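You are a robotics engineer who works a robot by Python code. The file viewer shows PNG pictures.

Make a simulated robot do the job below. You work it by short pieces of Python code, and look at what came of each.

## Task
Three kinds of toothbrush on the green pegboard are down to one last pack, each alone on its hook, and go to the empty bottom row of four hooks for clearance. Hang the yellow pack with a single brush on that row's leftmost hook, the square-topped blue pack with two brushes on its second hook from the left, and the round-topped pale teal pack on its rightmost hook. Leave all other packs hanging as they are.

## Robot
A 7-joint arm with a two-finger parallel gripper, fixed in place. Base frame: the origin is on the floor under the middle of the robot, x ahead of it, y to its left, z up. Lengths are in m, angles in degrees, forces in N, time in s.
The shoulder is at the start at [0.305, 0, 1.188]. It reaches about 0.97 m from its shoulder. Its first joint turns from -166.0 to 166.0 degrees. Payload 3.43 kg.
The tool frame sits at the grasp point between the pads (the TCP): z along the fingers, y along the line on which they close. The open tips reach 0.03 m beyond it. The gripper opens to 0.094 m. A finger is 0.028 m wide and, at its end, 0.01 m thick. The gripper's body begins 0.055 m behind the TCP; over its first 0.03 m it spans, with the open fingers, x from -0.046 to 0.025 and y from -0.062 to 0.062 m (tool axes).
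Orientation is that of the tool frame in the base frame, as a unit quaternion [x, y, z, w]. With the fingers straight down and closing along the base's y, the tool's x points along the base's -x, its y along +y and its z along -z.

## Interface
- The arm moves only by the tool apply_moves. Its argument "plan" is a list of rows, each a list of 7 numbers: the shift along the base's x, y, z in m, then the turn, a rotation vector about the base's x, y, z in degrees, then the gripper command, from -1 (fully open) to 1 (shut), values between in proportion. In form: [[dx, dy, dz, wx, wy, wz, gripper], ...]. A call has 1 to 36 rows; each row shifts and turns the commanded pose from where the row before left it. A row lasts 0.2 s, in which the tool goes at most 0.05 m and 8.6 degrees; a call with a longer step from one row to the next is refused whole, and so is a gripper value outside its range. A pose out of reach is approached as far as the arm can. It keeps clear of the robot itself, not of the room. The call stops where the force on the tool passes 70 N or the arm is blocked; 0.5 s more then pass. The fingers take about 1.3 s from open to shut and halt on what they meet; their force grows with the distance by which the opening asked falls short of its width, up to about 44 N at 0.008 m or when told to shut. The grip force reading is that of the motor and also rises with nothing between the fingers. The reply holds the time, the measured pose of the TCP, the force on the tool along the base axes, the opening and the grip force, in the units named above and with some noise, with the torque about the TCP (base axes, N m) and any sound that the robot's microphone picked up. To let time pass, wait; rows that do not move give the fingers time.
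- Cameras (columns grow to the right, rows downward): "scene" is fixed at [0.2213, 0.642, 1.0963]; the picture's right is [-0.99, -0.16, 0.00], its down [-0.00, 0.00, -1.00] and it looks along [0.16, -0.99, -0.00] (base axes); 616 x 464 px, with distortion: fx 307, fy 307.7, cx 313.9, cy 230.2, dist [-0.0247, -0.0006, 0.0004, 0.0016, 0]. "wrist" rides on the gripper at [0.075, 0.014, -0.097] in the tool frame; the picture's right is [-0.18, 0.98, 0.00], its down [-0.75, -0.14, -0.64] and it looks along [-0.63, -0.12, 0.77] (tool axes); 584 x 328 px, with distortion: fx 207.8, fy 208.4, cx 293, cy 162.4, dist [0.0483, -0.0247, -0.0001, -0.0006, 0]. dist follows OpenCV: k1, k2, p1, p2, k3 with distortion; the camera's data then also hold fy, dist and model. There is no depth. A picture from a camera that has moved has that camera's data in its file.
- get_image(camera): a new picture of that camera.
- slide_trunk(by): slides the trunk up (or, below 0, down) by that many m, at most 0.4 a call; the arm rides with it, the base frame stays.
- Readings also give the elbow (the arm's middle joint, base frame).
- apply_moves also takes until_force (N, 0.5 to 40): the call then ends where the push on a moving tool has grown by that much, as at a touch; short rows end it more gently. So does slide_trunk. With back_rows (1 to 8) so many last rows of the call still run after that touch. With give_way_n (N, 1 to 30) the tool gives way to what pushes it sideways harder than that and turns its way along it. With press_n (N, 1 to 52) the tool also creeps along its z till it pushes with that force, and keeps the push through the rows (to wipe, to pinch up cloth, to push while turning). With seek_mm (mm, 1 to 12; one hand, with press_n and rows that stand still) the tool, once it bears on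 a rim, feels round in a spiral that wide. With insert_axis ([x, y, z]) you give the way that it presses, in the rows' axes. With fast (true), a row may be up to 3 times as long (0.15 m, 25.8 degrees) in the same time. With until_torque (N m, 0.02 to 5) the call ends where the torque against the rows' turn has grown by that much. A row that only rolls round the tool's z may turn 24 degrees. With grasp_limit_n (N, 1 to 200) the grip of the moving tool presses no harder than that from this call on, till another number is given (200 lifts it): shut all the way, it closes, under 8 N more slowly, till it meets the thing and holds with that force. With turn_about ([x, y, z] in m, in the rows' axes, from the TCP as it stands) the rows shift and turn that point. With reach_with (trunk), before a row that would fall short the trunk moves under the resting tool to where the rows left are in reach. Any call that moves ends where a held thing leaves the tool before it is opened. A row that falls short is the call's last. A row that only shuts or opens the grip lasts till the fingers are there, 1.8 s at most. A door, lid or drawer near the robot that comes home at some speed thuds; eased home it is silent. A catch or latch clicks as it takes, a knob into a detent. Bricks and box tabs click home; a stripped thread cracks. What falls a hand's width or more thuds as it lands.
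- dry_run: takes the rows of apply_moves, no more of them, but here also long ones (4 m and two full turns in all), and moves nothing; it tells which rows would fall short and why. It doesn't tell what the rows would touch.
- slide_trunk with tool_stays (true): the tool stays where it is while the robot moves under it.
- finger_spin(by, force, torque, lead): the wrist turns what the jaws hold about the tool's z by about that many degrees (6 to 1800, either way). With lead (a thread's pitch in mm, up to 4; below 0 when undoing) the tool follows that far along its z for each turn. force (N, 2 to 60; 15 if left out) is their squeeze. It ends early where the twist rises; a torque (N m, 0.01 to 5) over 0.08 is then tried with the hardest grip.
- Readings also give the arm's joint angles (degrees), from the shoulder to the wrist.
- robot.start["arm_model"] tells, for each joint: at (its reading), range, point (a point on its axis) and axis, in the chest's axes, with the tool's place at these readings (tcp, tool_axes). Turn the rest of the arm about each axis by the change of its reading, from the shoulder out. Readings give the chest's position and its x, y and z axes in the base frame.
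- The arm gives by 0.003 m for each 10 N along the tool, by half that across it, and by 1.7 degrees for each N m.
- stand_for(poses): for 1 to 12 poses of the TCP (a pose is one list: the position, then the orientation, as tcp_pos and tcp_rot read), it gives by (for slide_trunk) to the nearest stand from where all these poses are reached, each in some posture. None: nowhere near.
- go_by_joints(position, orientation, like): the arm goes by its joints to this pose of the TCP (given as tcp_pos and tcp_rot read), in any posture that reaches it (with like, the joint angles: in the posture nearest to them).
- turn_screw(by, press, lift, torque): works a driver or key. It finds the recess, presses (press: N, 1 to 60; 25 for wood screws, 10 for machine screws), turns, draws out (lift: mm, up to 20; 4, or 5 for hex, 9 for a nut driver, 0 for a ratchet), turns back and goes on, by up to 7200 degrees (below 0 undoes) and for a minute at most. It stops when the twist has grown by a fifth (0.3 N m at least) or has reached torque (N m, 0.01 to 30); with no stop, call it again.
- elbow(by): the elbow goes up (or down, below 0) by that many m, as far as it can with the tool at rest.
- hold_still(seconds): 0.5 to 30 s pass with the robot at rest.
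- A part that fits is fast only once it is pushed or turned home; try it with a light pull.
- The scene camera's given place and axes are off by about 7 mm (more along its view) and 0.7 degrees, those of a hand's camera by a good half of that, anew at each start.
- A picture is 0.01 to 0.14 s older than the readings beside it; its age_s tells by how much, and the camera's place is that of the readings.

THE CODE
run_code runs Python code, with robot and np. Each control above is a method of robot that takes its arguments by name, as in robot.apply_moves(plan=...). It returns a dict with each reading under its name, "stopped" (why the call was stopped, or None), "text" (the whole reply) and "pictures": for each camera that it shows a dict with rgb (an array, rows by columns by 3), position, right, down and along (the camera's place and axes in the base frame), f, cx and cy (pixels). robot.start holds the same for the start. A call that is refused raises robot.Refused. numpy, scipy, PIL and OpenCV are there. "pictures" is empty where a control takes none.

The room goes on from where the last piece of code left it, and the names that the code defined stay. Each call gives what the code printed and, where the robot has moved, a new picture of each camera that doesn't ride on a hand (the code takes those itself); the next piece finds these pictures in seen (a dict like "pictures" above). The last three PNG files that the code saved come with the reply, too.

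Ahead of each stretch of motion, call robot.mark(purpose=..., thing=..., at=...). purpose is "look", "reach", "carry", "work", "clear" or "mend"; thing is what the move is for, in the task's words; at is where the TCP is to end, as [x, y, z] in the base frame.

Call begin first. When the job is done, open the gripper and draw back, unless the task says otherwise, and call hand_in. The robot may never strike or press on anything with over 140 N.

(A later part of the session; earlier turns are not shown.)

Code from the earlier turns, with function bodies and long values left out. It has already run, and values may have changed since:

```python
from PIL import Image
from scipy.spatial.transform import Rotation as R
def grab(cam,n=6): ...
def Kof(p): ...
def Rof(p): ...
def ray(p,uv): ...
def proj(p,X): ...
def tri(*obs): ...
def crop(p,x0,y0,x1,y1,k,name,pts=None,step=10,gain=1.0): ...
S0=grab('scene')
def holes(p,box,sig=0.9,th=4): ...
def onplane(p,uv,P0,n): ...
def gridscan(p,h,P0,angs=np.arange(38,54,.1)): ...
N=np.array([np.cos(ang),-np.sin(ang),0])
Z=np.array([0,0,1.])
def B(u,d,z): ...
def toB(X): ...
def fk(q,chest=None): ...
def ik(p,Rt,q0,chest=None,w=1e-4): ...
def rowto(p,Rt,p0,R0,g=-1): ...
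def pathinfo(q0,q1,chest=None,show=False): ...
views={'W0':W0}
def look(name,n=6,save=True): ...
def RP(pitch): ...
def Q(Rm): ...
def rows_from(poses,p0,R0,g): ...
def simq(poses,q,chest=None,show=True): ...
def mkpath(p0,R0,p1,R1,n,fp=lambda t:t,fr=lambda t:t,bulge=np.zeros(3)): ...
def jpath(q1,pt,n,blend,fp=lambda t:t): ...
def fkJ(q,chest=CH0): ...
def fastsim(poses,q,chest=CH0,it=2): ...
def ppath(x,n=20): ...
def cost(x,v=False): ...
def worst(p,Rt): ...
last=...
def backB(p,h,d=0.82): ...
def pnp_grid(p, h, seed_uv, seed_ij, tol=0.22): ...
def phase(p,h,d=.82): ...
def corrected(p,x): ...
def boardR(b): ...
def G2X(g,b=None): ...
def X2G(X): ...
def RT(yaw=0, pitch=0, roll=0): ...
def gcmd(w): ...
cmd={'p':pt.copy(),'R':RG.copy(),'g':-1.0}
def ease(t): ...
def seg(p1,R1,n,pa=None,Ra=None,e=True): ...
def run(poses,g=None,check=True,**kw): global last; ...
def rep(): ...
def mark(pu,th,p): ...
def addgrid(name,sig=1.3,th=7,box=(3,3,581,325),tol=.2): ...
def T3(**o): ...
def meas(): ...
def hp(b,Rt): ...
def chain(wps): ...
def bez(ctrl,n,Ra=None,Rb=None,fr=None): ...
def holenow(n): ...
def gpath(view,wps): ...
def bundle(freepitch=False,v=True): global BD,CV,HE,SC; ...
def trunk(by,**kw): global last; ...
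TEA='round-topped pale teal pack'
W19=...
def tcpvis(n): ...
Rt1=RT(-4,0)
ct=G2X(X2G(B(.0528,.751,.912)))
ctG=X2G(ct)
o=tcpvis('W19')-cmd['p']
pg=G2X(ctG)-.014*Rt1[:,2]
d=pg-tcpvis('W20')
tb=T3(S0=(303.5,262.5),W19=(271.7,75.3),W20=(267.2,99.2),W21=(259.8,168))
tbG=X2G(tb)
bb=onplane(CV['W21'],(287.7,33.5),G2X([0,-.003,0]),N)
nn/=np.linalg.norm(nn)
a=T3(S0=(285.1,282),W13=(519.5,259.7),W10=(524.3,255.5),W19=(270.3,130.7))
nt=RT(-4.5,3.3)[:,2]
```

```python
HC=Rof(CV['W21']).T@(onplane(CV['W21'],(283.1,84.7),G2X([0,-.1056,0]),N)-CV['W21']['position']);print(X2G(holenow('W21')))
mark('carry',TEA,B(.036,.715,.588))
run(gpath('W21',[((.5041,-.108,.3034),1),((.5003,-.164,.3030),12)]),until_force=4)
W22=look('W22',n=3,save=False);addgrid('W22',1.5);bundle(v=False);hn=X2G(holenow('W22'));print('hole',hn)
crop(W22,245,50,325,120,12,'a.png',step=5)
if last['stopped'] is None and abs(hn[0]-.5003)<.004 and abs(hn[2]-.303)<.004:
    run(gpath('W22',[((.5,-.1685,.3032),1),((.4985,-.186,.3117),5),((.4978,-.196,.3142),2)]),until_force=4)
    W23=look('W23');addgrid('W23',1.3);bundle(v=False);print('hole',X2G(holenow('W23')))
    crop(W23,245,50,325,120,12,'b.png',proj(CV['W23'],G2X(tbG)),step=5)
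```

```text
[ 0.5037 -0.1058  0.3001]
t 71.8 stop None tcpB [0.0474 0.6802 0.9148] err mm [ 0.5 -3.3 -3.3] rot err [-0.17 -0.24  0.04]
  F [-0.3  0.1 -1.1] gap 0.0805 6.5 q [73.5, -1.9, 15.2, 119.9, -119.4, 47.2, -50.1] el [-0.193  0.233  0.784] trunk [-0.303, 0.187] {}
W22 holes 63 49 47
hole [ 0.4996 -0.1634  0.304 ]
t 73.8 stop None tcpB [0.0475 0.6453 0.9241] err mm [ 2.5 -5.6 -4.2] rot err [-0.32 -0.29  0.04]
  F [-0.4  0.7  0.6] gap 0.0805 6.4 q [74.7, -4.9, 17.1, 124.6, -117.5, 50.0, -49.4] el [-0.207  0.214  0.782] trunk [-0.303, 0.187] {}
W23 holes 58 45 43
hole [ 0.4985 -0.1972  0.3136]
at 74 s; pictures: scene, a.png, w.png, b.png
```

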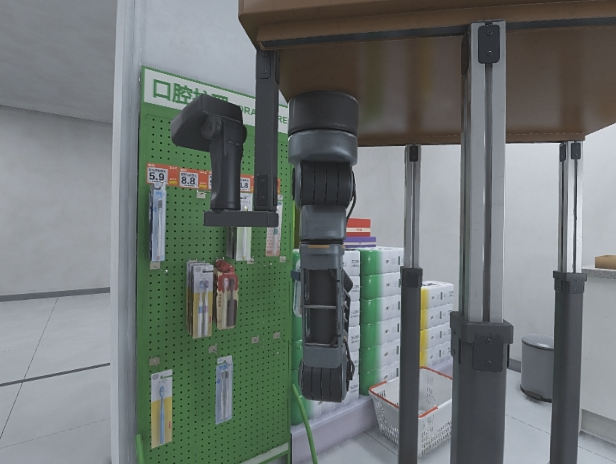

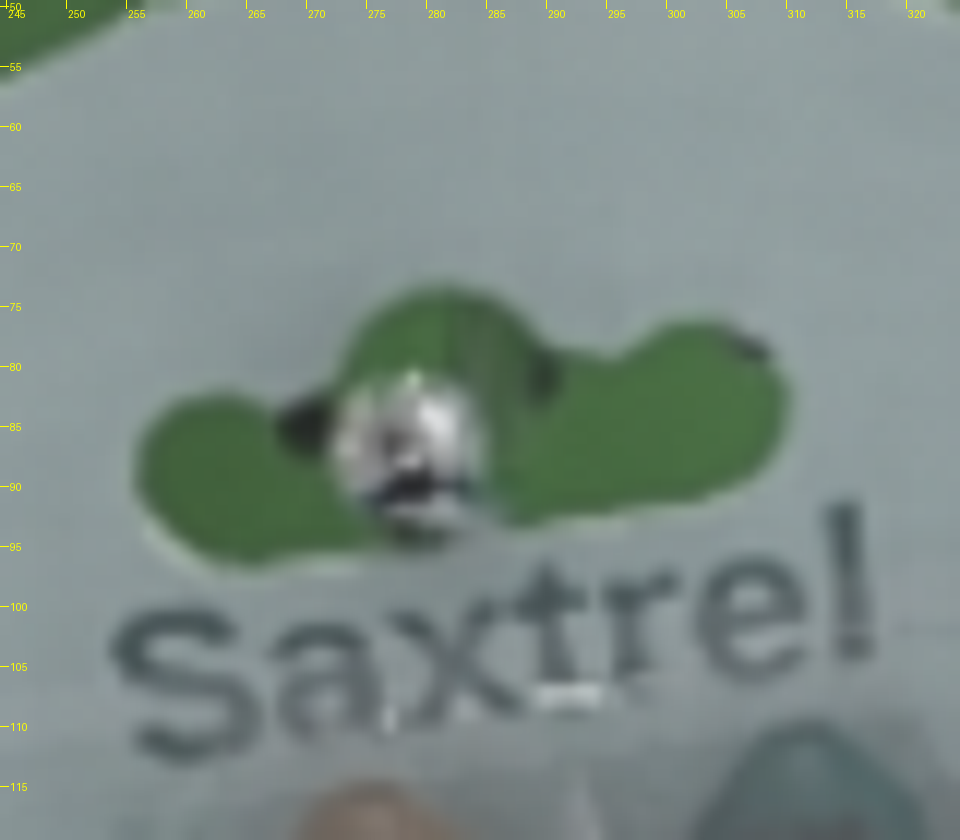

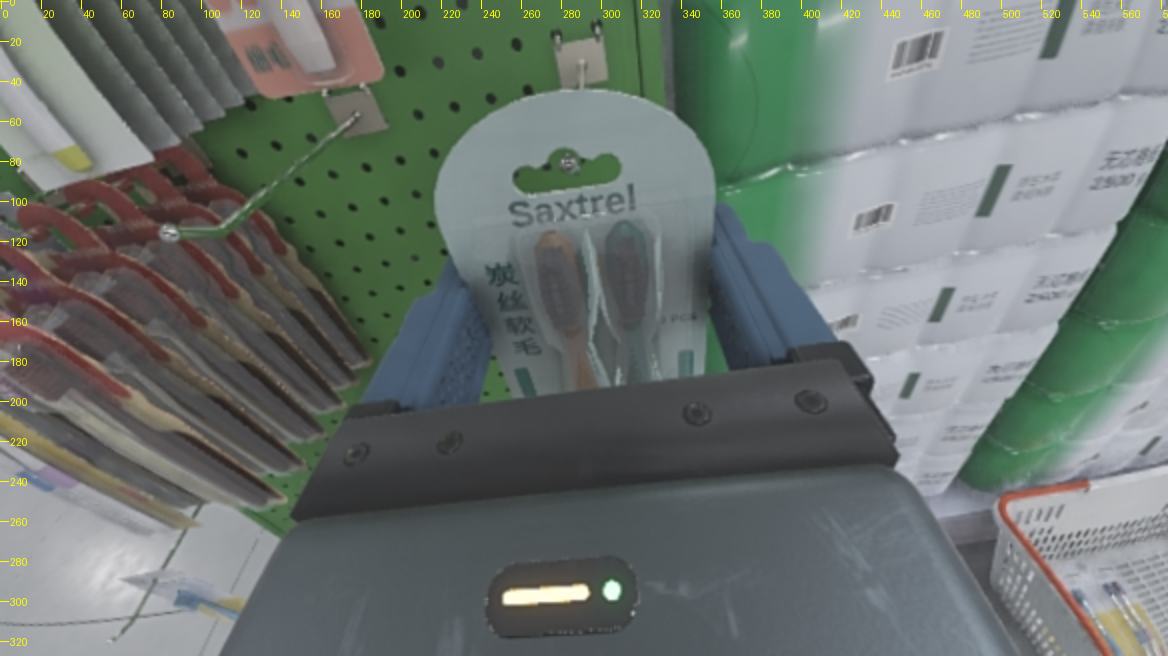

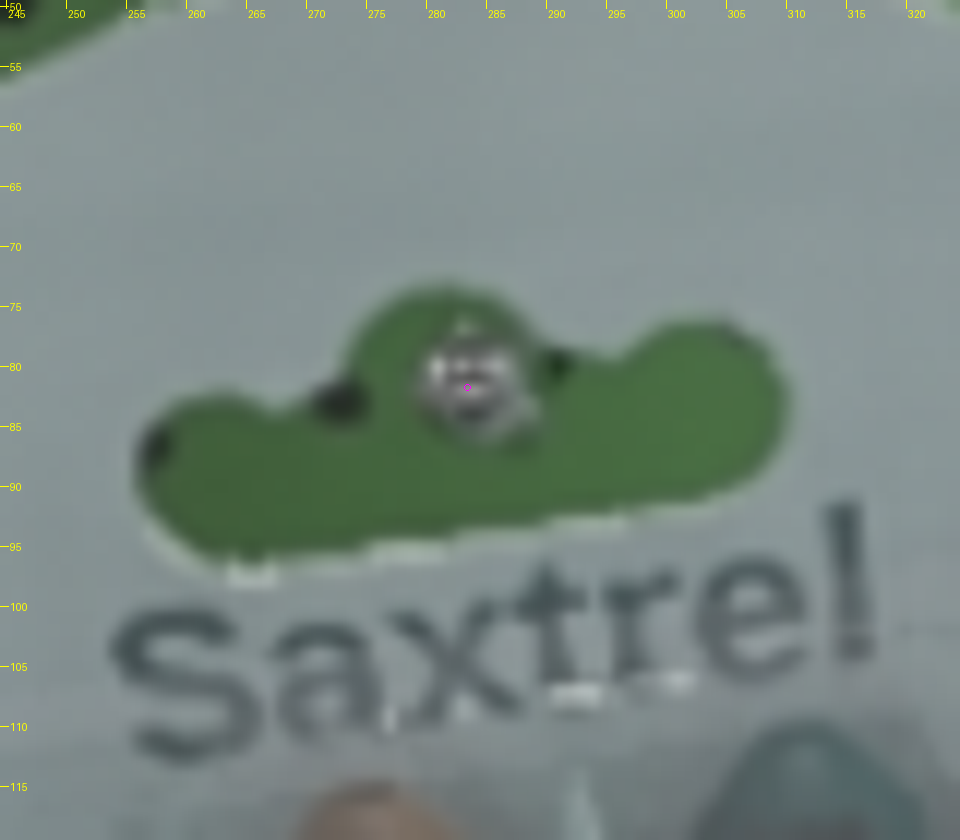

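```python
HT=cmd['R'].T@(holenow('W23')-cmd['p']);Rt2=RT(0,0,-2.7)
h4G=X2G(T3(S0=(299.3,347.3),W14=(559.7,208.3)));print(h4G)
pe=G2X(h4G+[0,-.038,.0135])-Rt2@HT;print(toB(pe))
c=bez([B(.042,.605,.93),B(.038,.595,.85),B(.035,.60,.65),pe],15,Rb=Rt2)
t=robot.dry_run(plan=rows_from(c+[(pe+B(0,.105,-.027),Rt2)],cmd['p'],cmd['R'],1))['text'];print(t)
if 'every' in t:
    run(c,check=False)
    W24=look('W24');addgrid('W24',1.3);bundle();print('hole',X2G(holenow('W24')))
    crop(W24,240,15,330,115,10,'a.png',proj(CV['W24'],G2X(h4G)),step=5)
```

```text
[0.036  0.6699 0.6397] [ 0.3 -0.3 -0.1  0.1]
[ 0.4869 -0.1835 -0.0109]
[0.0356 0.6265 0.6172]
every row is in reach
t 77.3 stop None tcpB [0.0365 0.6217 0.615 ] err mm [ 0.9 -4.8 -2.2] rot err [0.05 0.01 0.36]
  F [ 0.6  0.6 -0.4] gap 0.0805 6.1 q [79.9, -5.1, 14.5, 73.5, -71.6, 53.3, -119.8] el [-0.205  0.214  0.782] trunk [-0.303, 0.187] {}
W24 holes 167 135 129
board [-0.4512  0.8536  0.6503] 0.04 0.025 sd [0.7659 1.3199 1.2804]
HE [-0.5415  2.0354 -8.6098] [-0.2932 -0.3519  0.0885] sd [0.5672 0.5995 1.8027]
W22 47 rms 0.18 [-1.17  0.22  1.13  0.09  0.12  0.02]
W23 43 rms 0.12 [-0.17 -0.4   0.06 -0.    0.   -0.04]
W24 129 rms 0.13 [-0.12  1.32 -0.96  0.17  0.13  0.05]
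hole [ 0.486  -0.2239  0.0034]
at 77 s; pictures: scene, w.png, a.png
```

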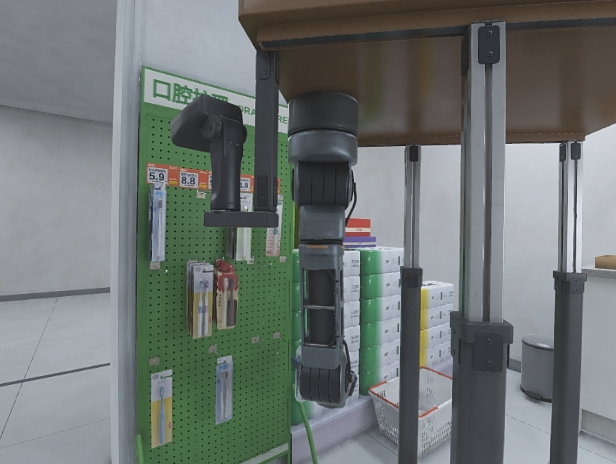

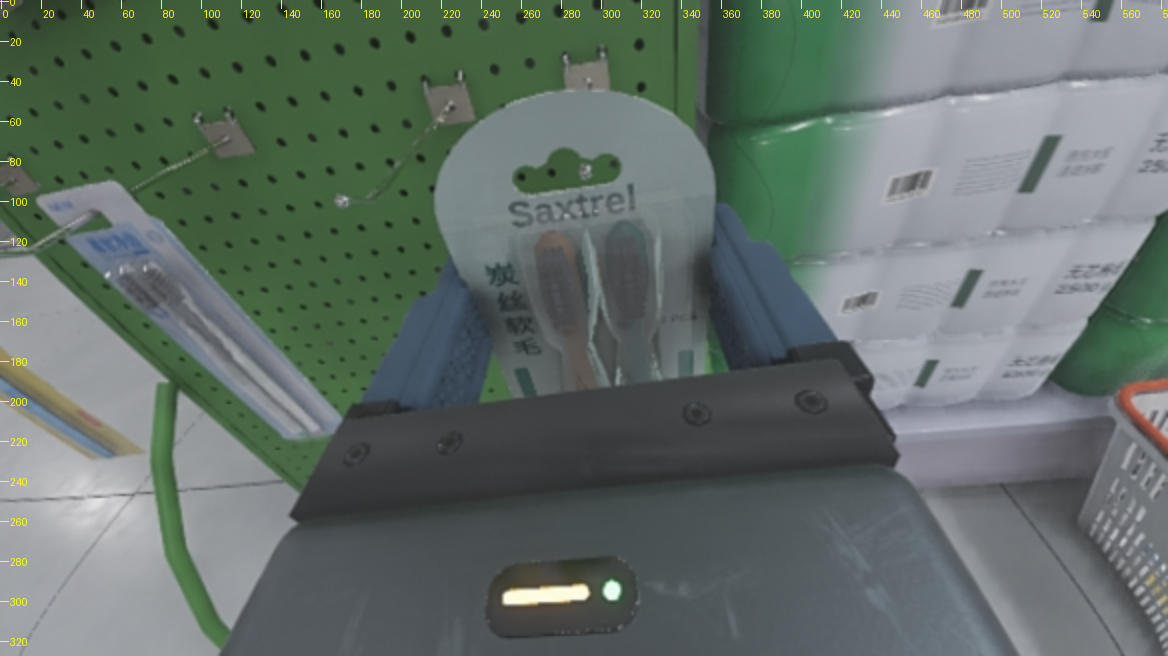

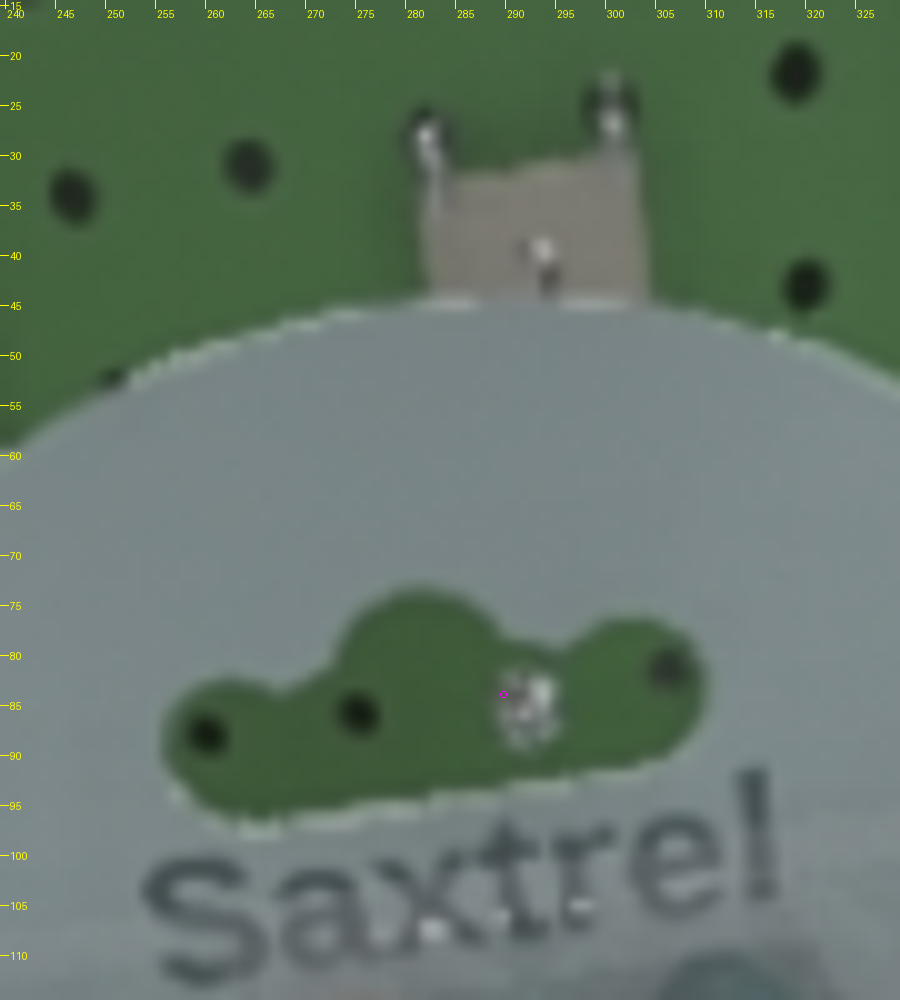

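```python
h4G=X2G(T3(S0=(299.3,347.3),W14=(559.7,208.3),W24=(292,85.2)));print(h4G)
b4=X2G(onplane(CV['W24'],(293,39.7),G2X([0,-.003,0]),N));print(b4)
def w4(d,dz=0):
    k=(d-h4G[1])/(b4[1]-h4G[1]);zb=h4G[2]-.0088;kb=(d-h4G[1]-.018)/(b4[1]-h4G[1]-.018)
    return (h4G[0]+k*(b4[0]-h4G[0]),d,zb+kb*(-.0168-zb)+dz)
run(seg(cmd['p']+G2X(h4G+[0,-.009,.003])-holenow('W24'),cmd['R'],4))
W25=look('W25',n=4,save=False);addgrid('W25',1.3);bundle(v=False);hn=X2G(holenow('W25'));print('hole',hn)
crop(W25,245,50,325,120,12,'a.png',proj(CV['W25'],G2X(h4G)),step=5)
if np.abs(hn-h4G-[0,-.009,.003]).max()<.004:
    run(gpath('W25',[(h4G+[0,-.005,.0013],1),(h4G+[0,0,.0002],1),(w4(h4G[1]+.018,.0003),5),(w4(h4G[1]+.028),2)]),until_force=3)
    W26=look('W26',n=4,save=False);addgrid('W26',1.5);bundle(v=False);hn=X2G(holenow('W26'));print('hole',hn,w4(hn[1]))
    crop(W26,245,50,325,120,12,'b.png',proj(CV['W26'],G2X(h4G)),step=5)
```

```text
[0.0372 0.6715 0.638 ] [ 0.4 -0.1 -0.1  0.2  0.  -0.1]
[ 0.4883 -0.1825 -0.0123]
[ 0.488  -0.0033 -0.0147]
t 78.5 stop None tcpB [0.0388 0.6557 0.6023] err mm [ 1.  -3.3 -2.2] rot err [-0.05  0.05  0.25]
  F [-0.8  0.6  0. ] gap 0.0805 5.7 q [78.8, -0.5, 13.6, 66.4, -69.4, 52.0, -123.8] el [-0.189  0.241  0.786] trunk [-0.303, 0.187] {}
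W25 holes 167 130 127
hole [ 0.4882 -0.1899 -0.0099]
t 80.6 stop None tcpB [0.0383 0.6894 0.5912] err mm [ 0.4 -5.  -2.4] rot err [-0.02 -0.02  0.18]
  F [ 0.   0.3 -0.3] gap 0.0805 6.0 q [77.2, 4.5, 12.9, 58.8, -66.7, 50.8, -128.4] el [-0.171  0.269  0.786] trunk [-0.303, 0.187] {}
W26 holes 162 122 119
hole [ 0.4878 -0.1559 -0.0205] (np.float64(0.4882673471325482), np.float64(-0.15587102900113717), np.float64(-0.02084581888819232))
at 81 s; pictures: scene, a.png, b.png
```

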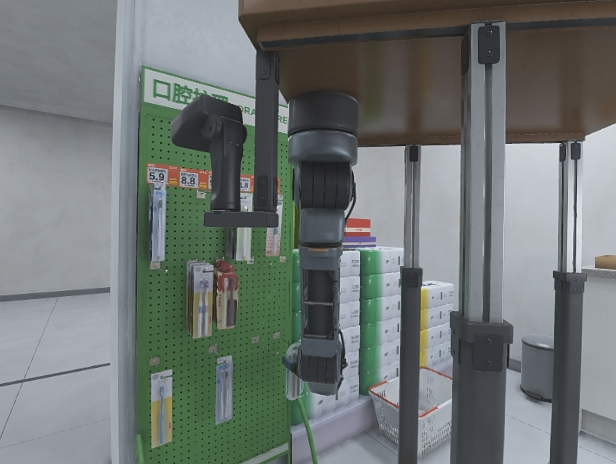

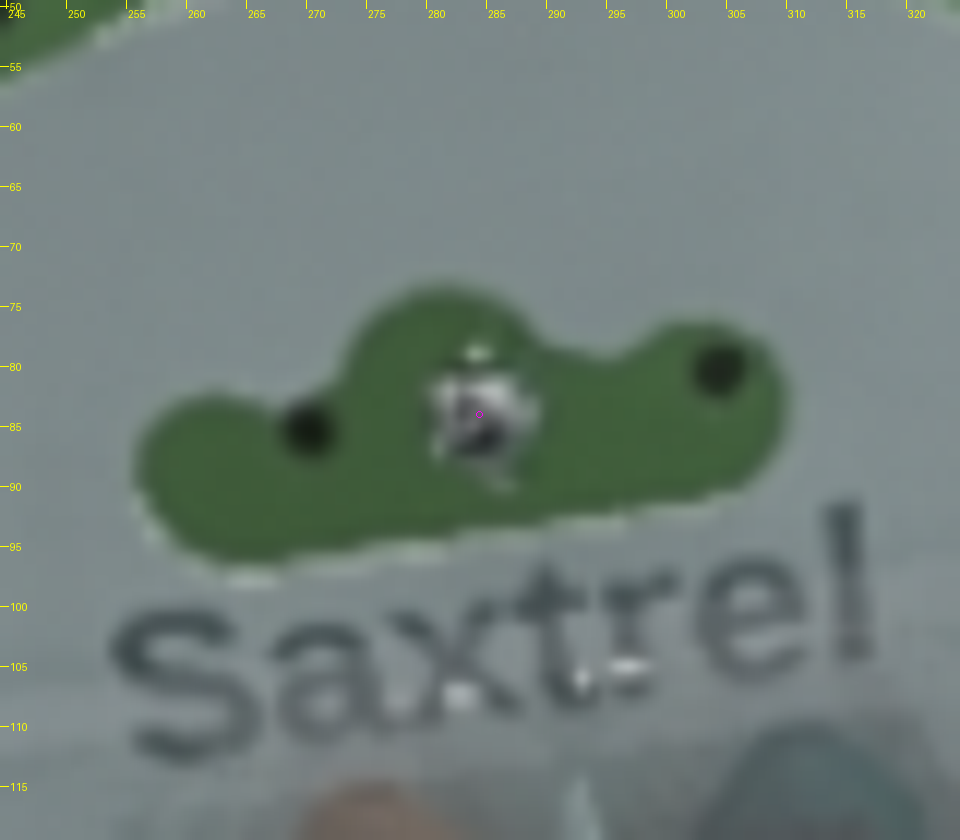

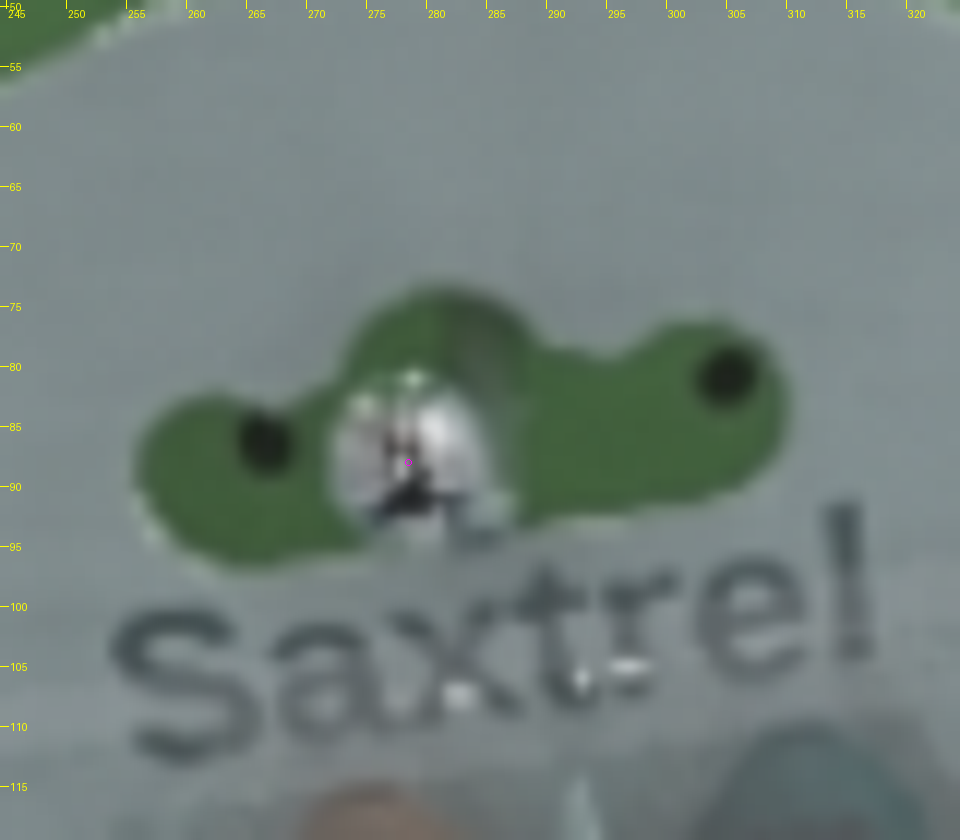

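```python
c=gpath('W26',[(w4(-.128),6),(w4(-.125,-.003),2)])
mark('carry',TEA,c[-1][0])
run(c,until_force=2.5)
W27=look('W27');addgrid('W27',1.7);bundle(v=False);print('hole',X2G(holenow('W27')))
crop(W27,240,30,330,135,10,'b.png',step=5)
```

```text
t 82.6 stop None tcpB [0.0407 0.7206 0.5887] err mm [ 2.4 -4.7 -2.4] rot err [-0.02 -0.02  0.18]
  F [-0.3  0.4  0. ] gap 0.0805 5.9 q [76.0, 8.9, 12.8, 52.7, -64.8, 49.8, -131.5] el [-0.159  0.296  0.796] trunk [-0.303, 0.187] {}
W27 holes 159 129 125
hole [ 0.4898 -0.1243 -0.0229]
at 83 s; pictures: scene, w.png, b.png
```

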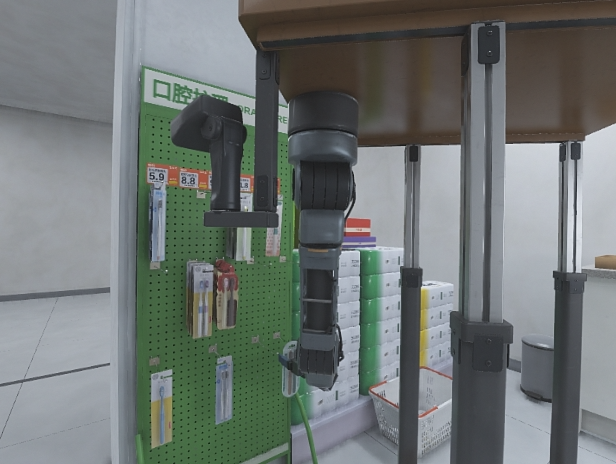

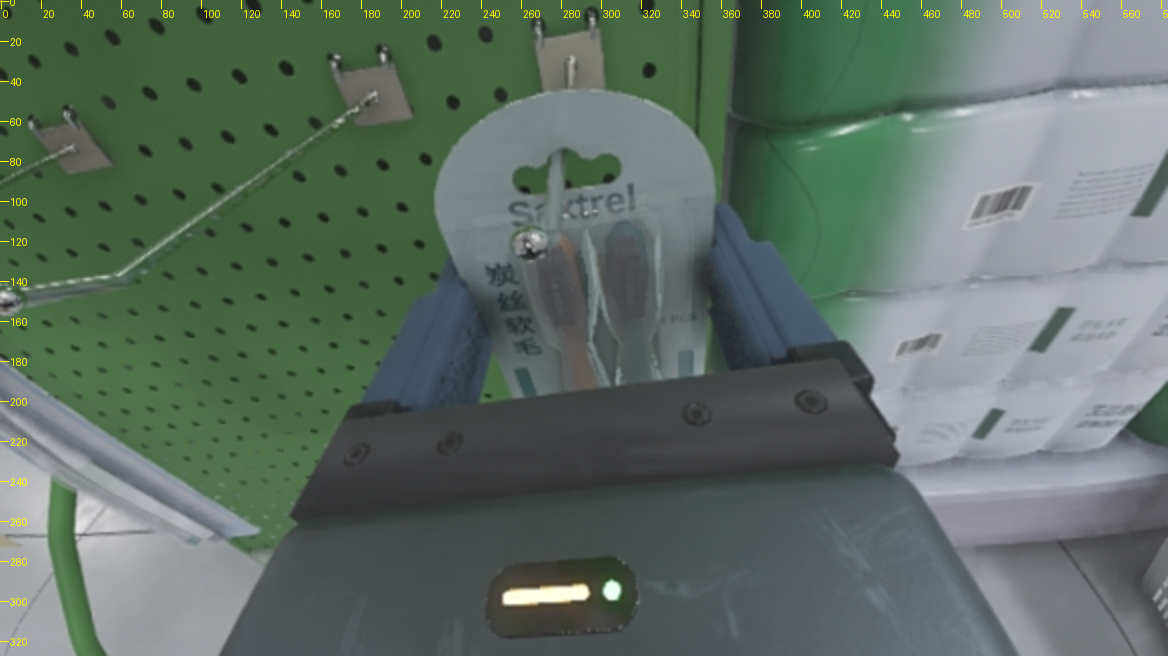

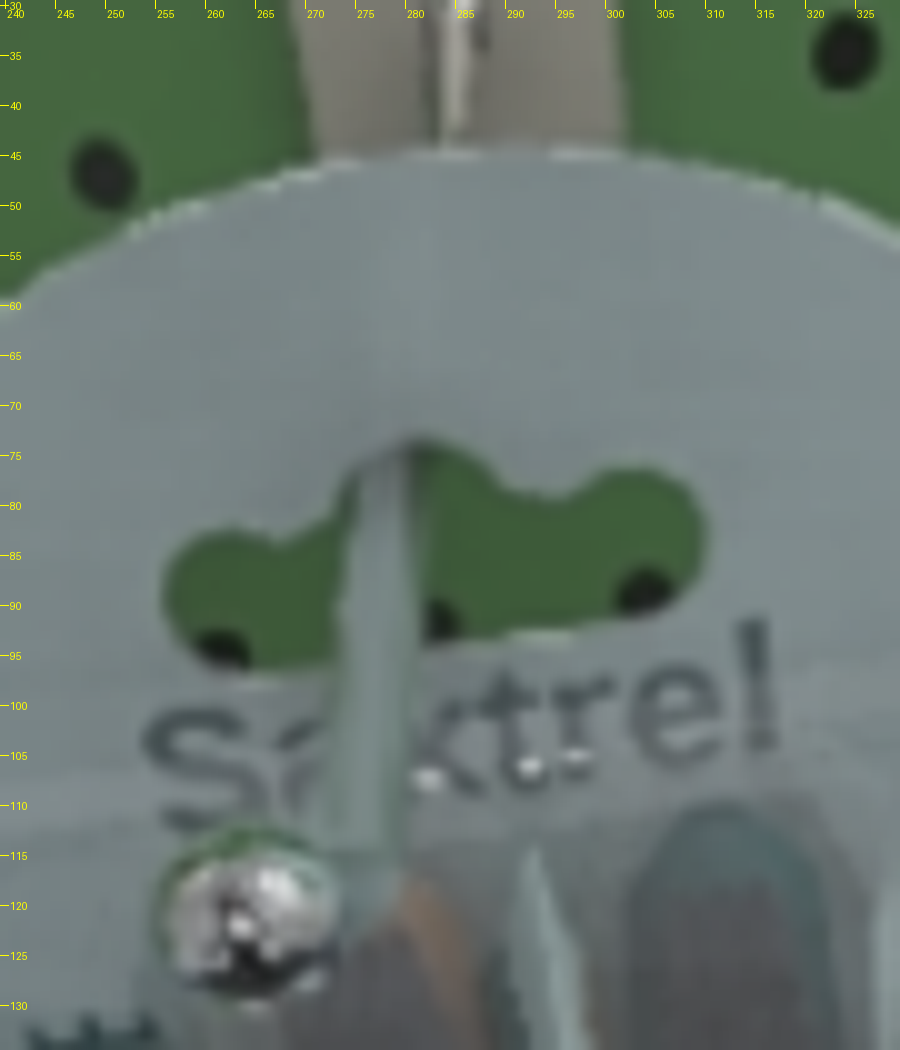

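```python
pe=cmd['p']+B(-.003,-.17,0)
mark('clear',TEA,pe)
run([(cmd['p'],cmd['R'])]+seg(pe,cmd['R'],10),g=-1.0)
W28=look('W28')
SF=grab('scene',8)
im=np.hstack([S0['rgb'][150:464,130:320],SF['rgb'][150:464,130:320]])
Image.fromarray(im).resize((im.shape[1]*3,im.shape[0]*3),Image.BICUBIC).save('b.png')
crop(W28,230,15,350,200,6,'a.png')
```

```text
t 86.2 stop None tcpB [0.0372 0.5514 0.588 ] err mm [ 1.9 -3.9 -3.1] rot err [-0.02 -0.02  0.18]
  F [-0.1 -0.4 -0.4] gap 0.0941 0.1 q [81.0, -8.8, 20.4, 71.7, -71.0, 61.6, -123.1] el [-0.217  0.189  0.781] trunk [-0.303, 0.187] {}
at 86 s; pictures: scene, w.png, b.png, a.png
```

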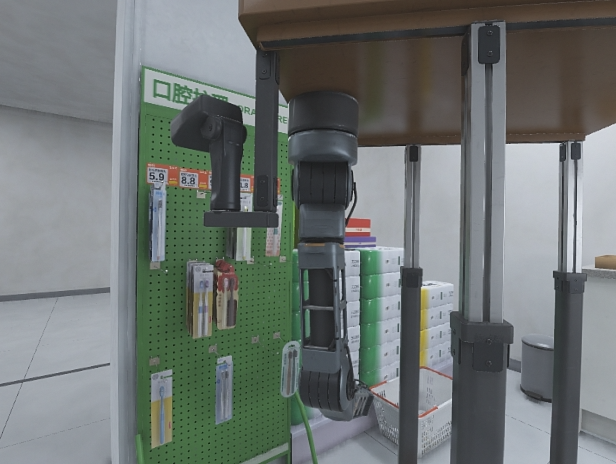

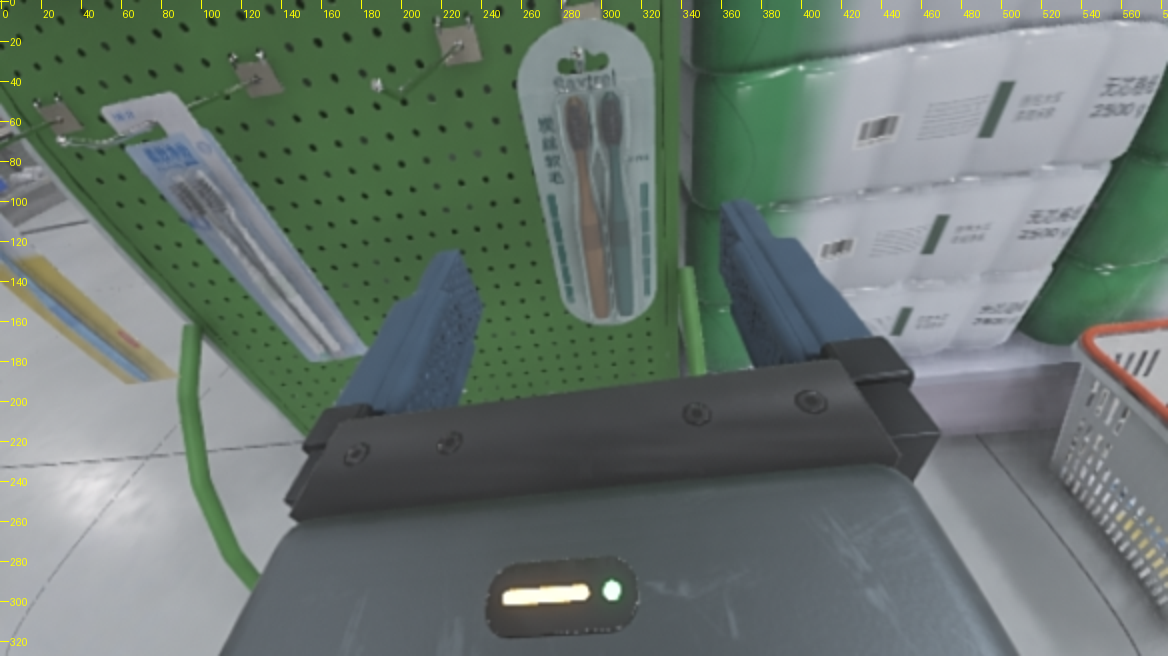

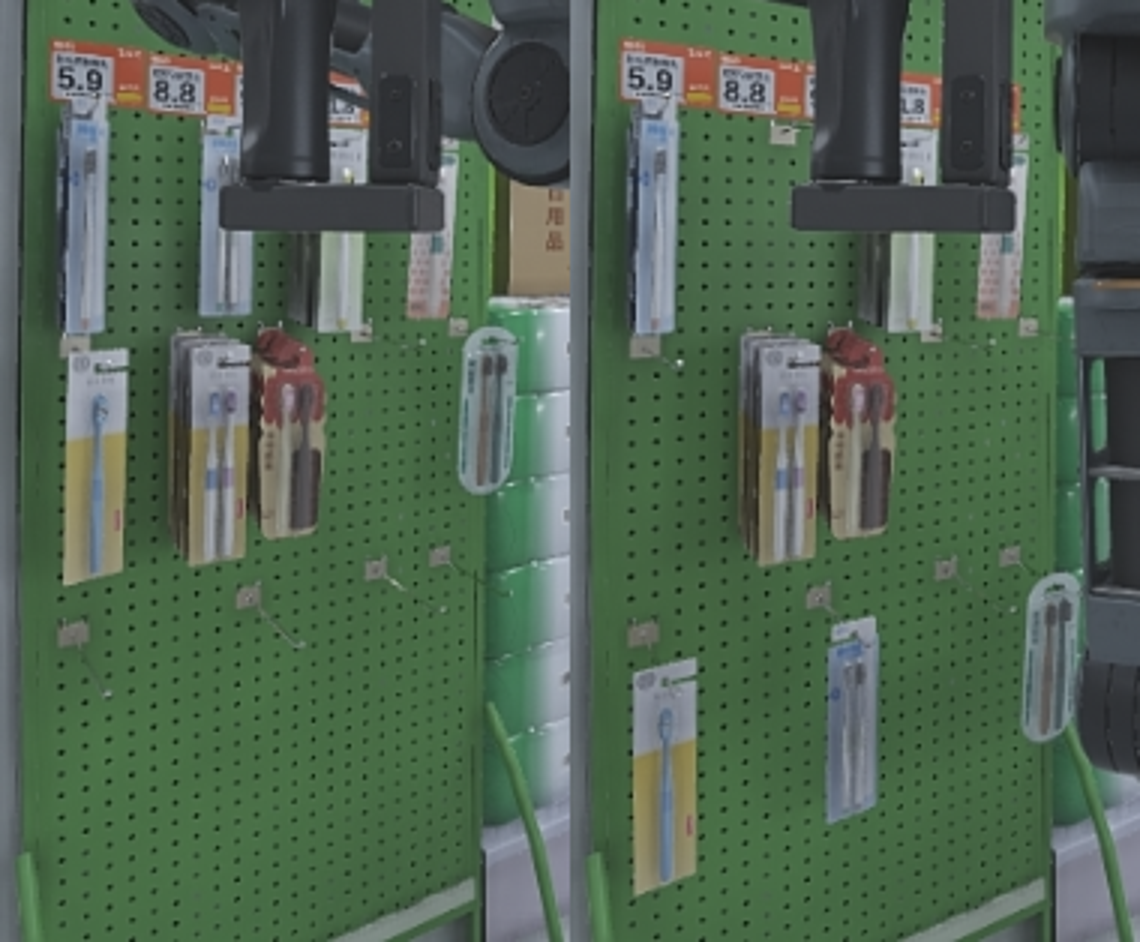

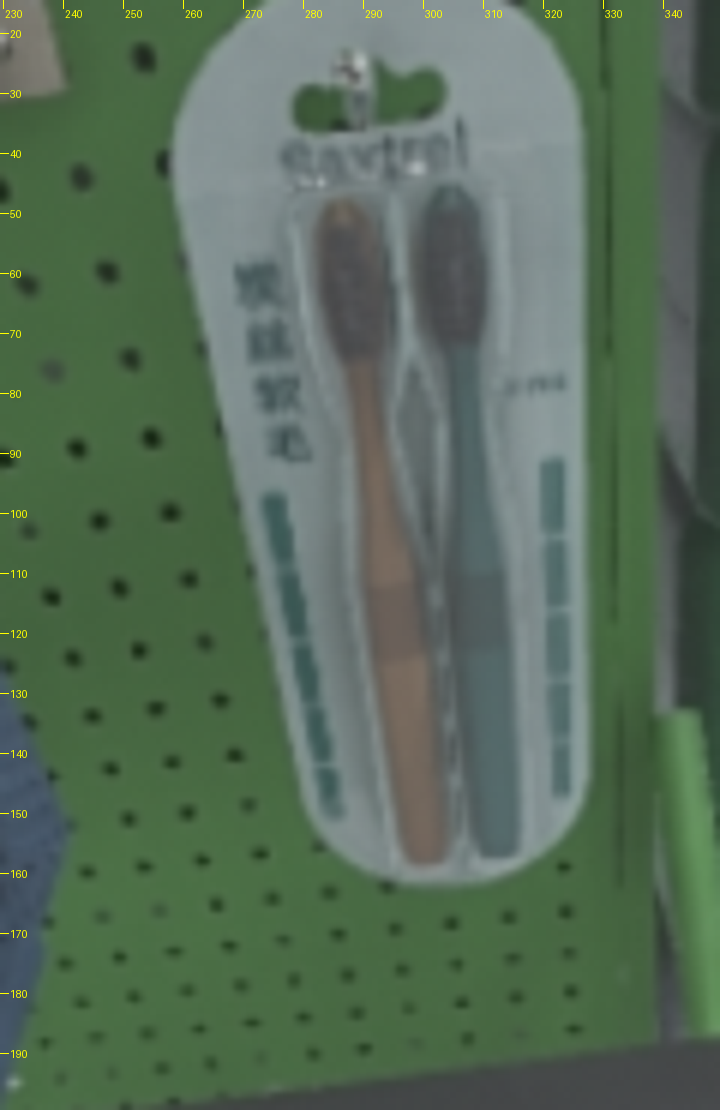

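Request:
hand_in()

```text
Handed in.
```

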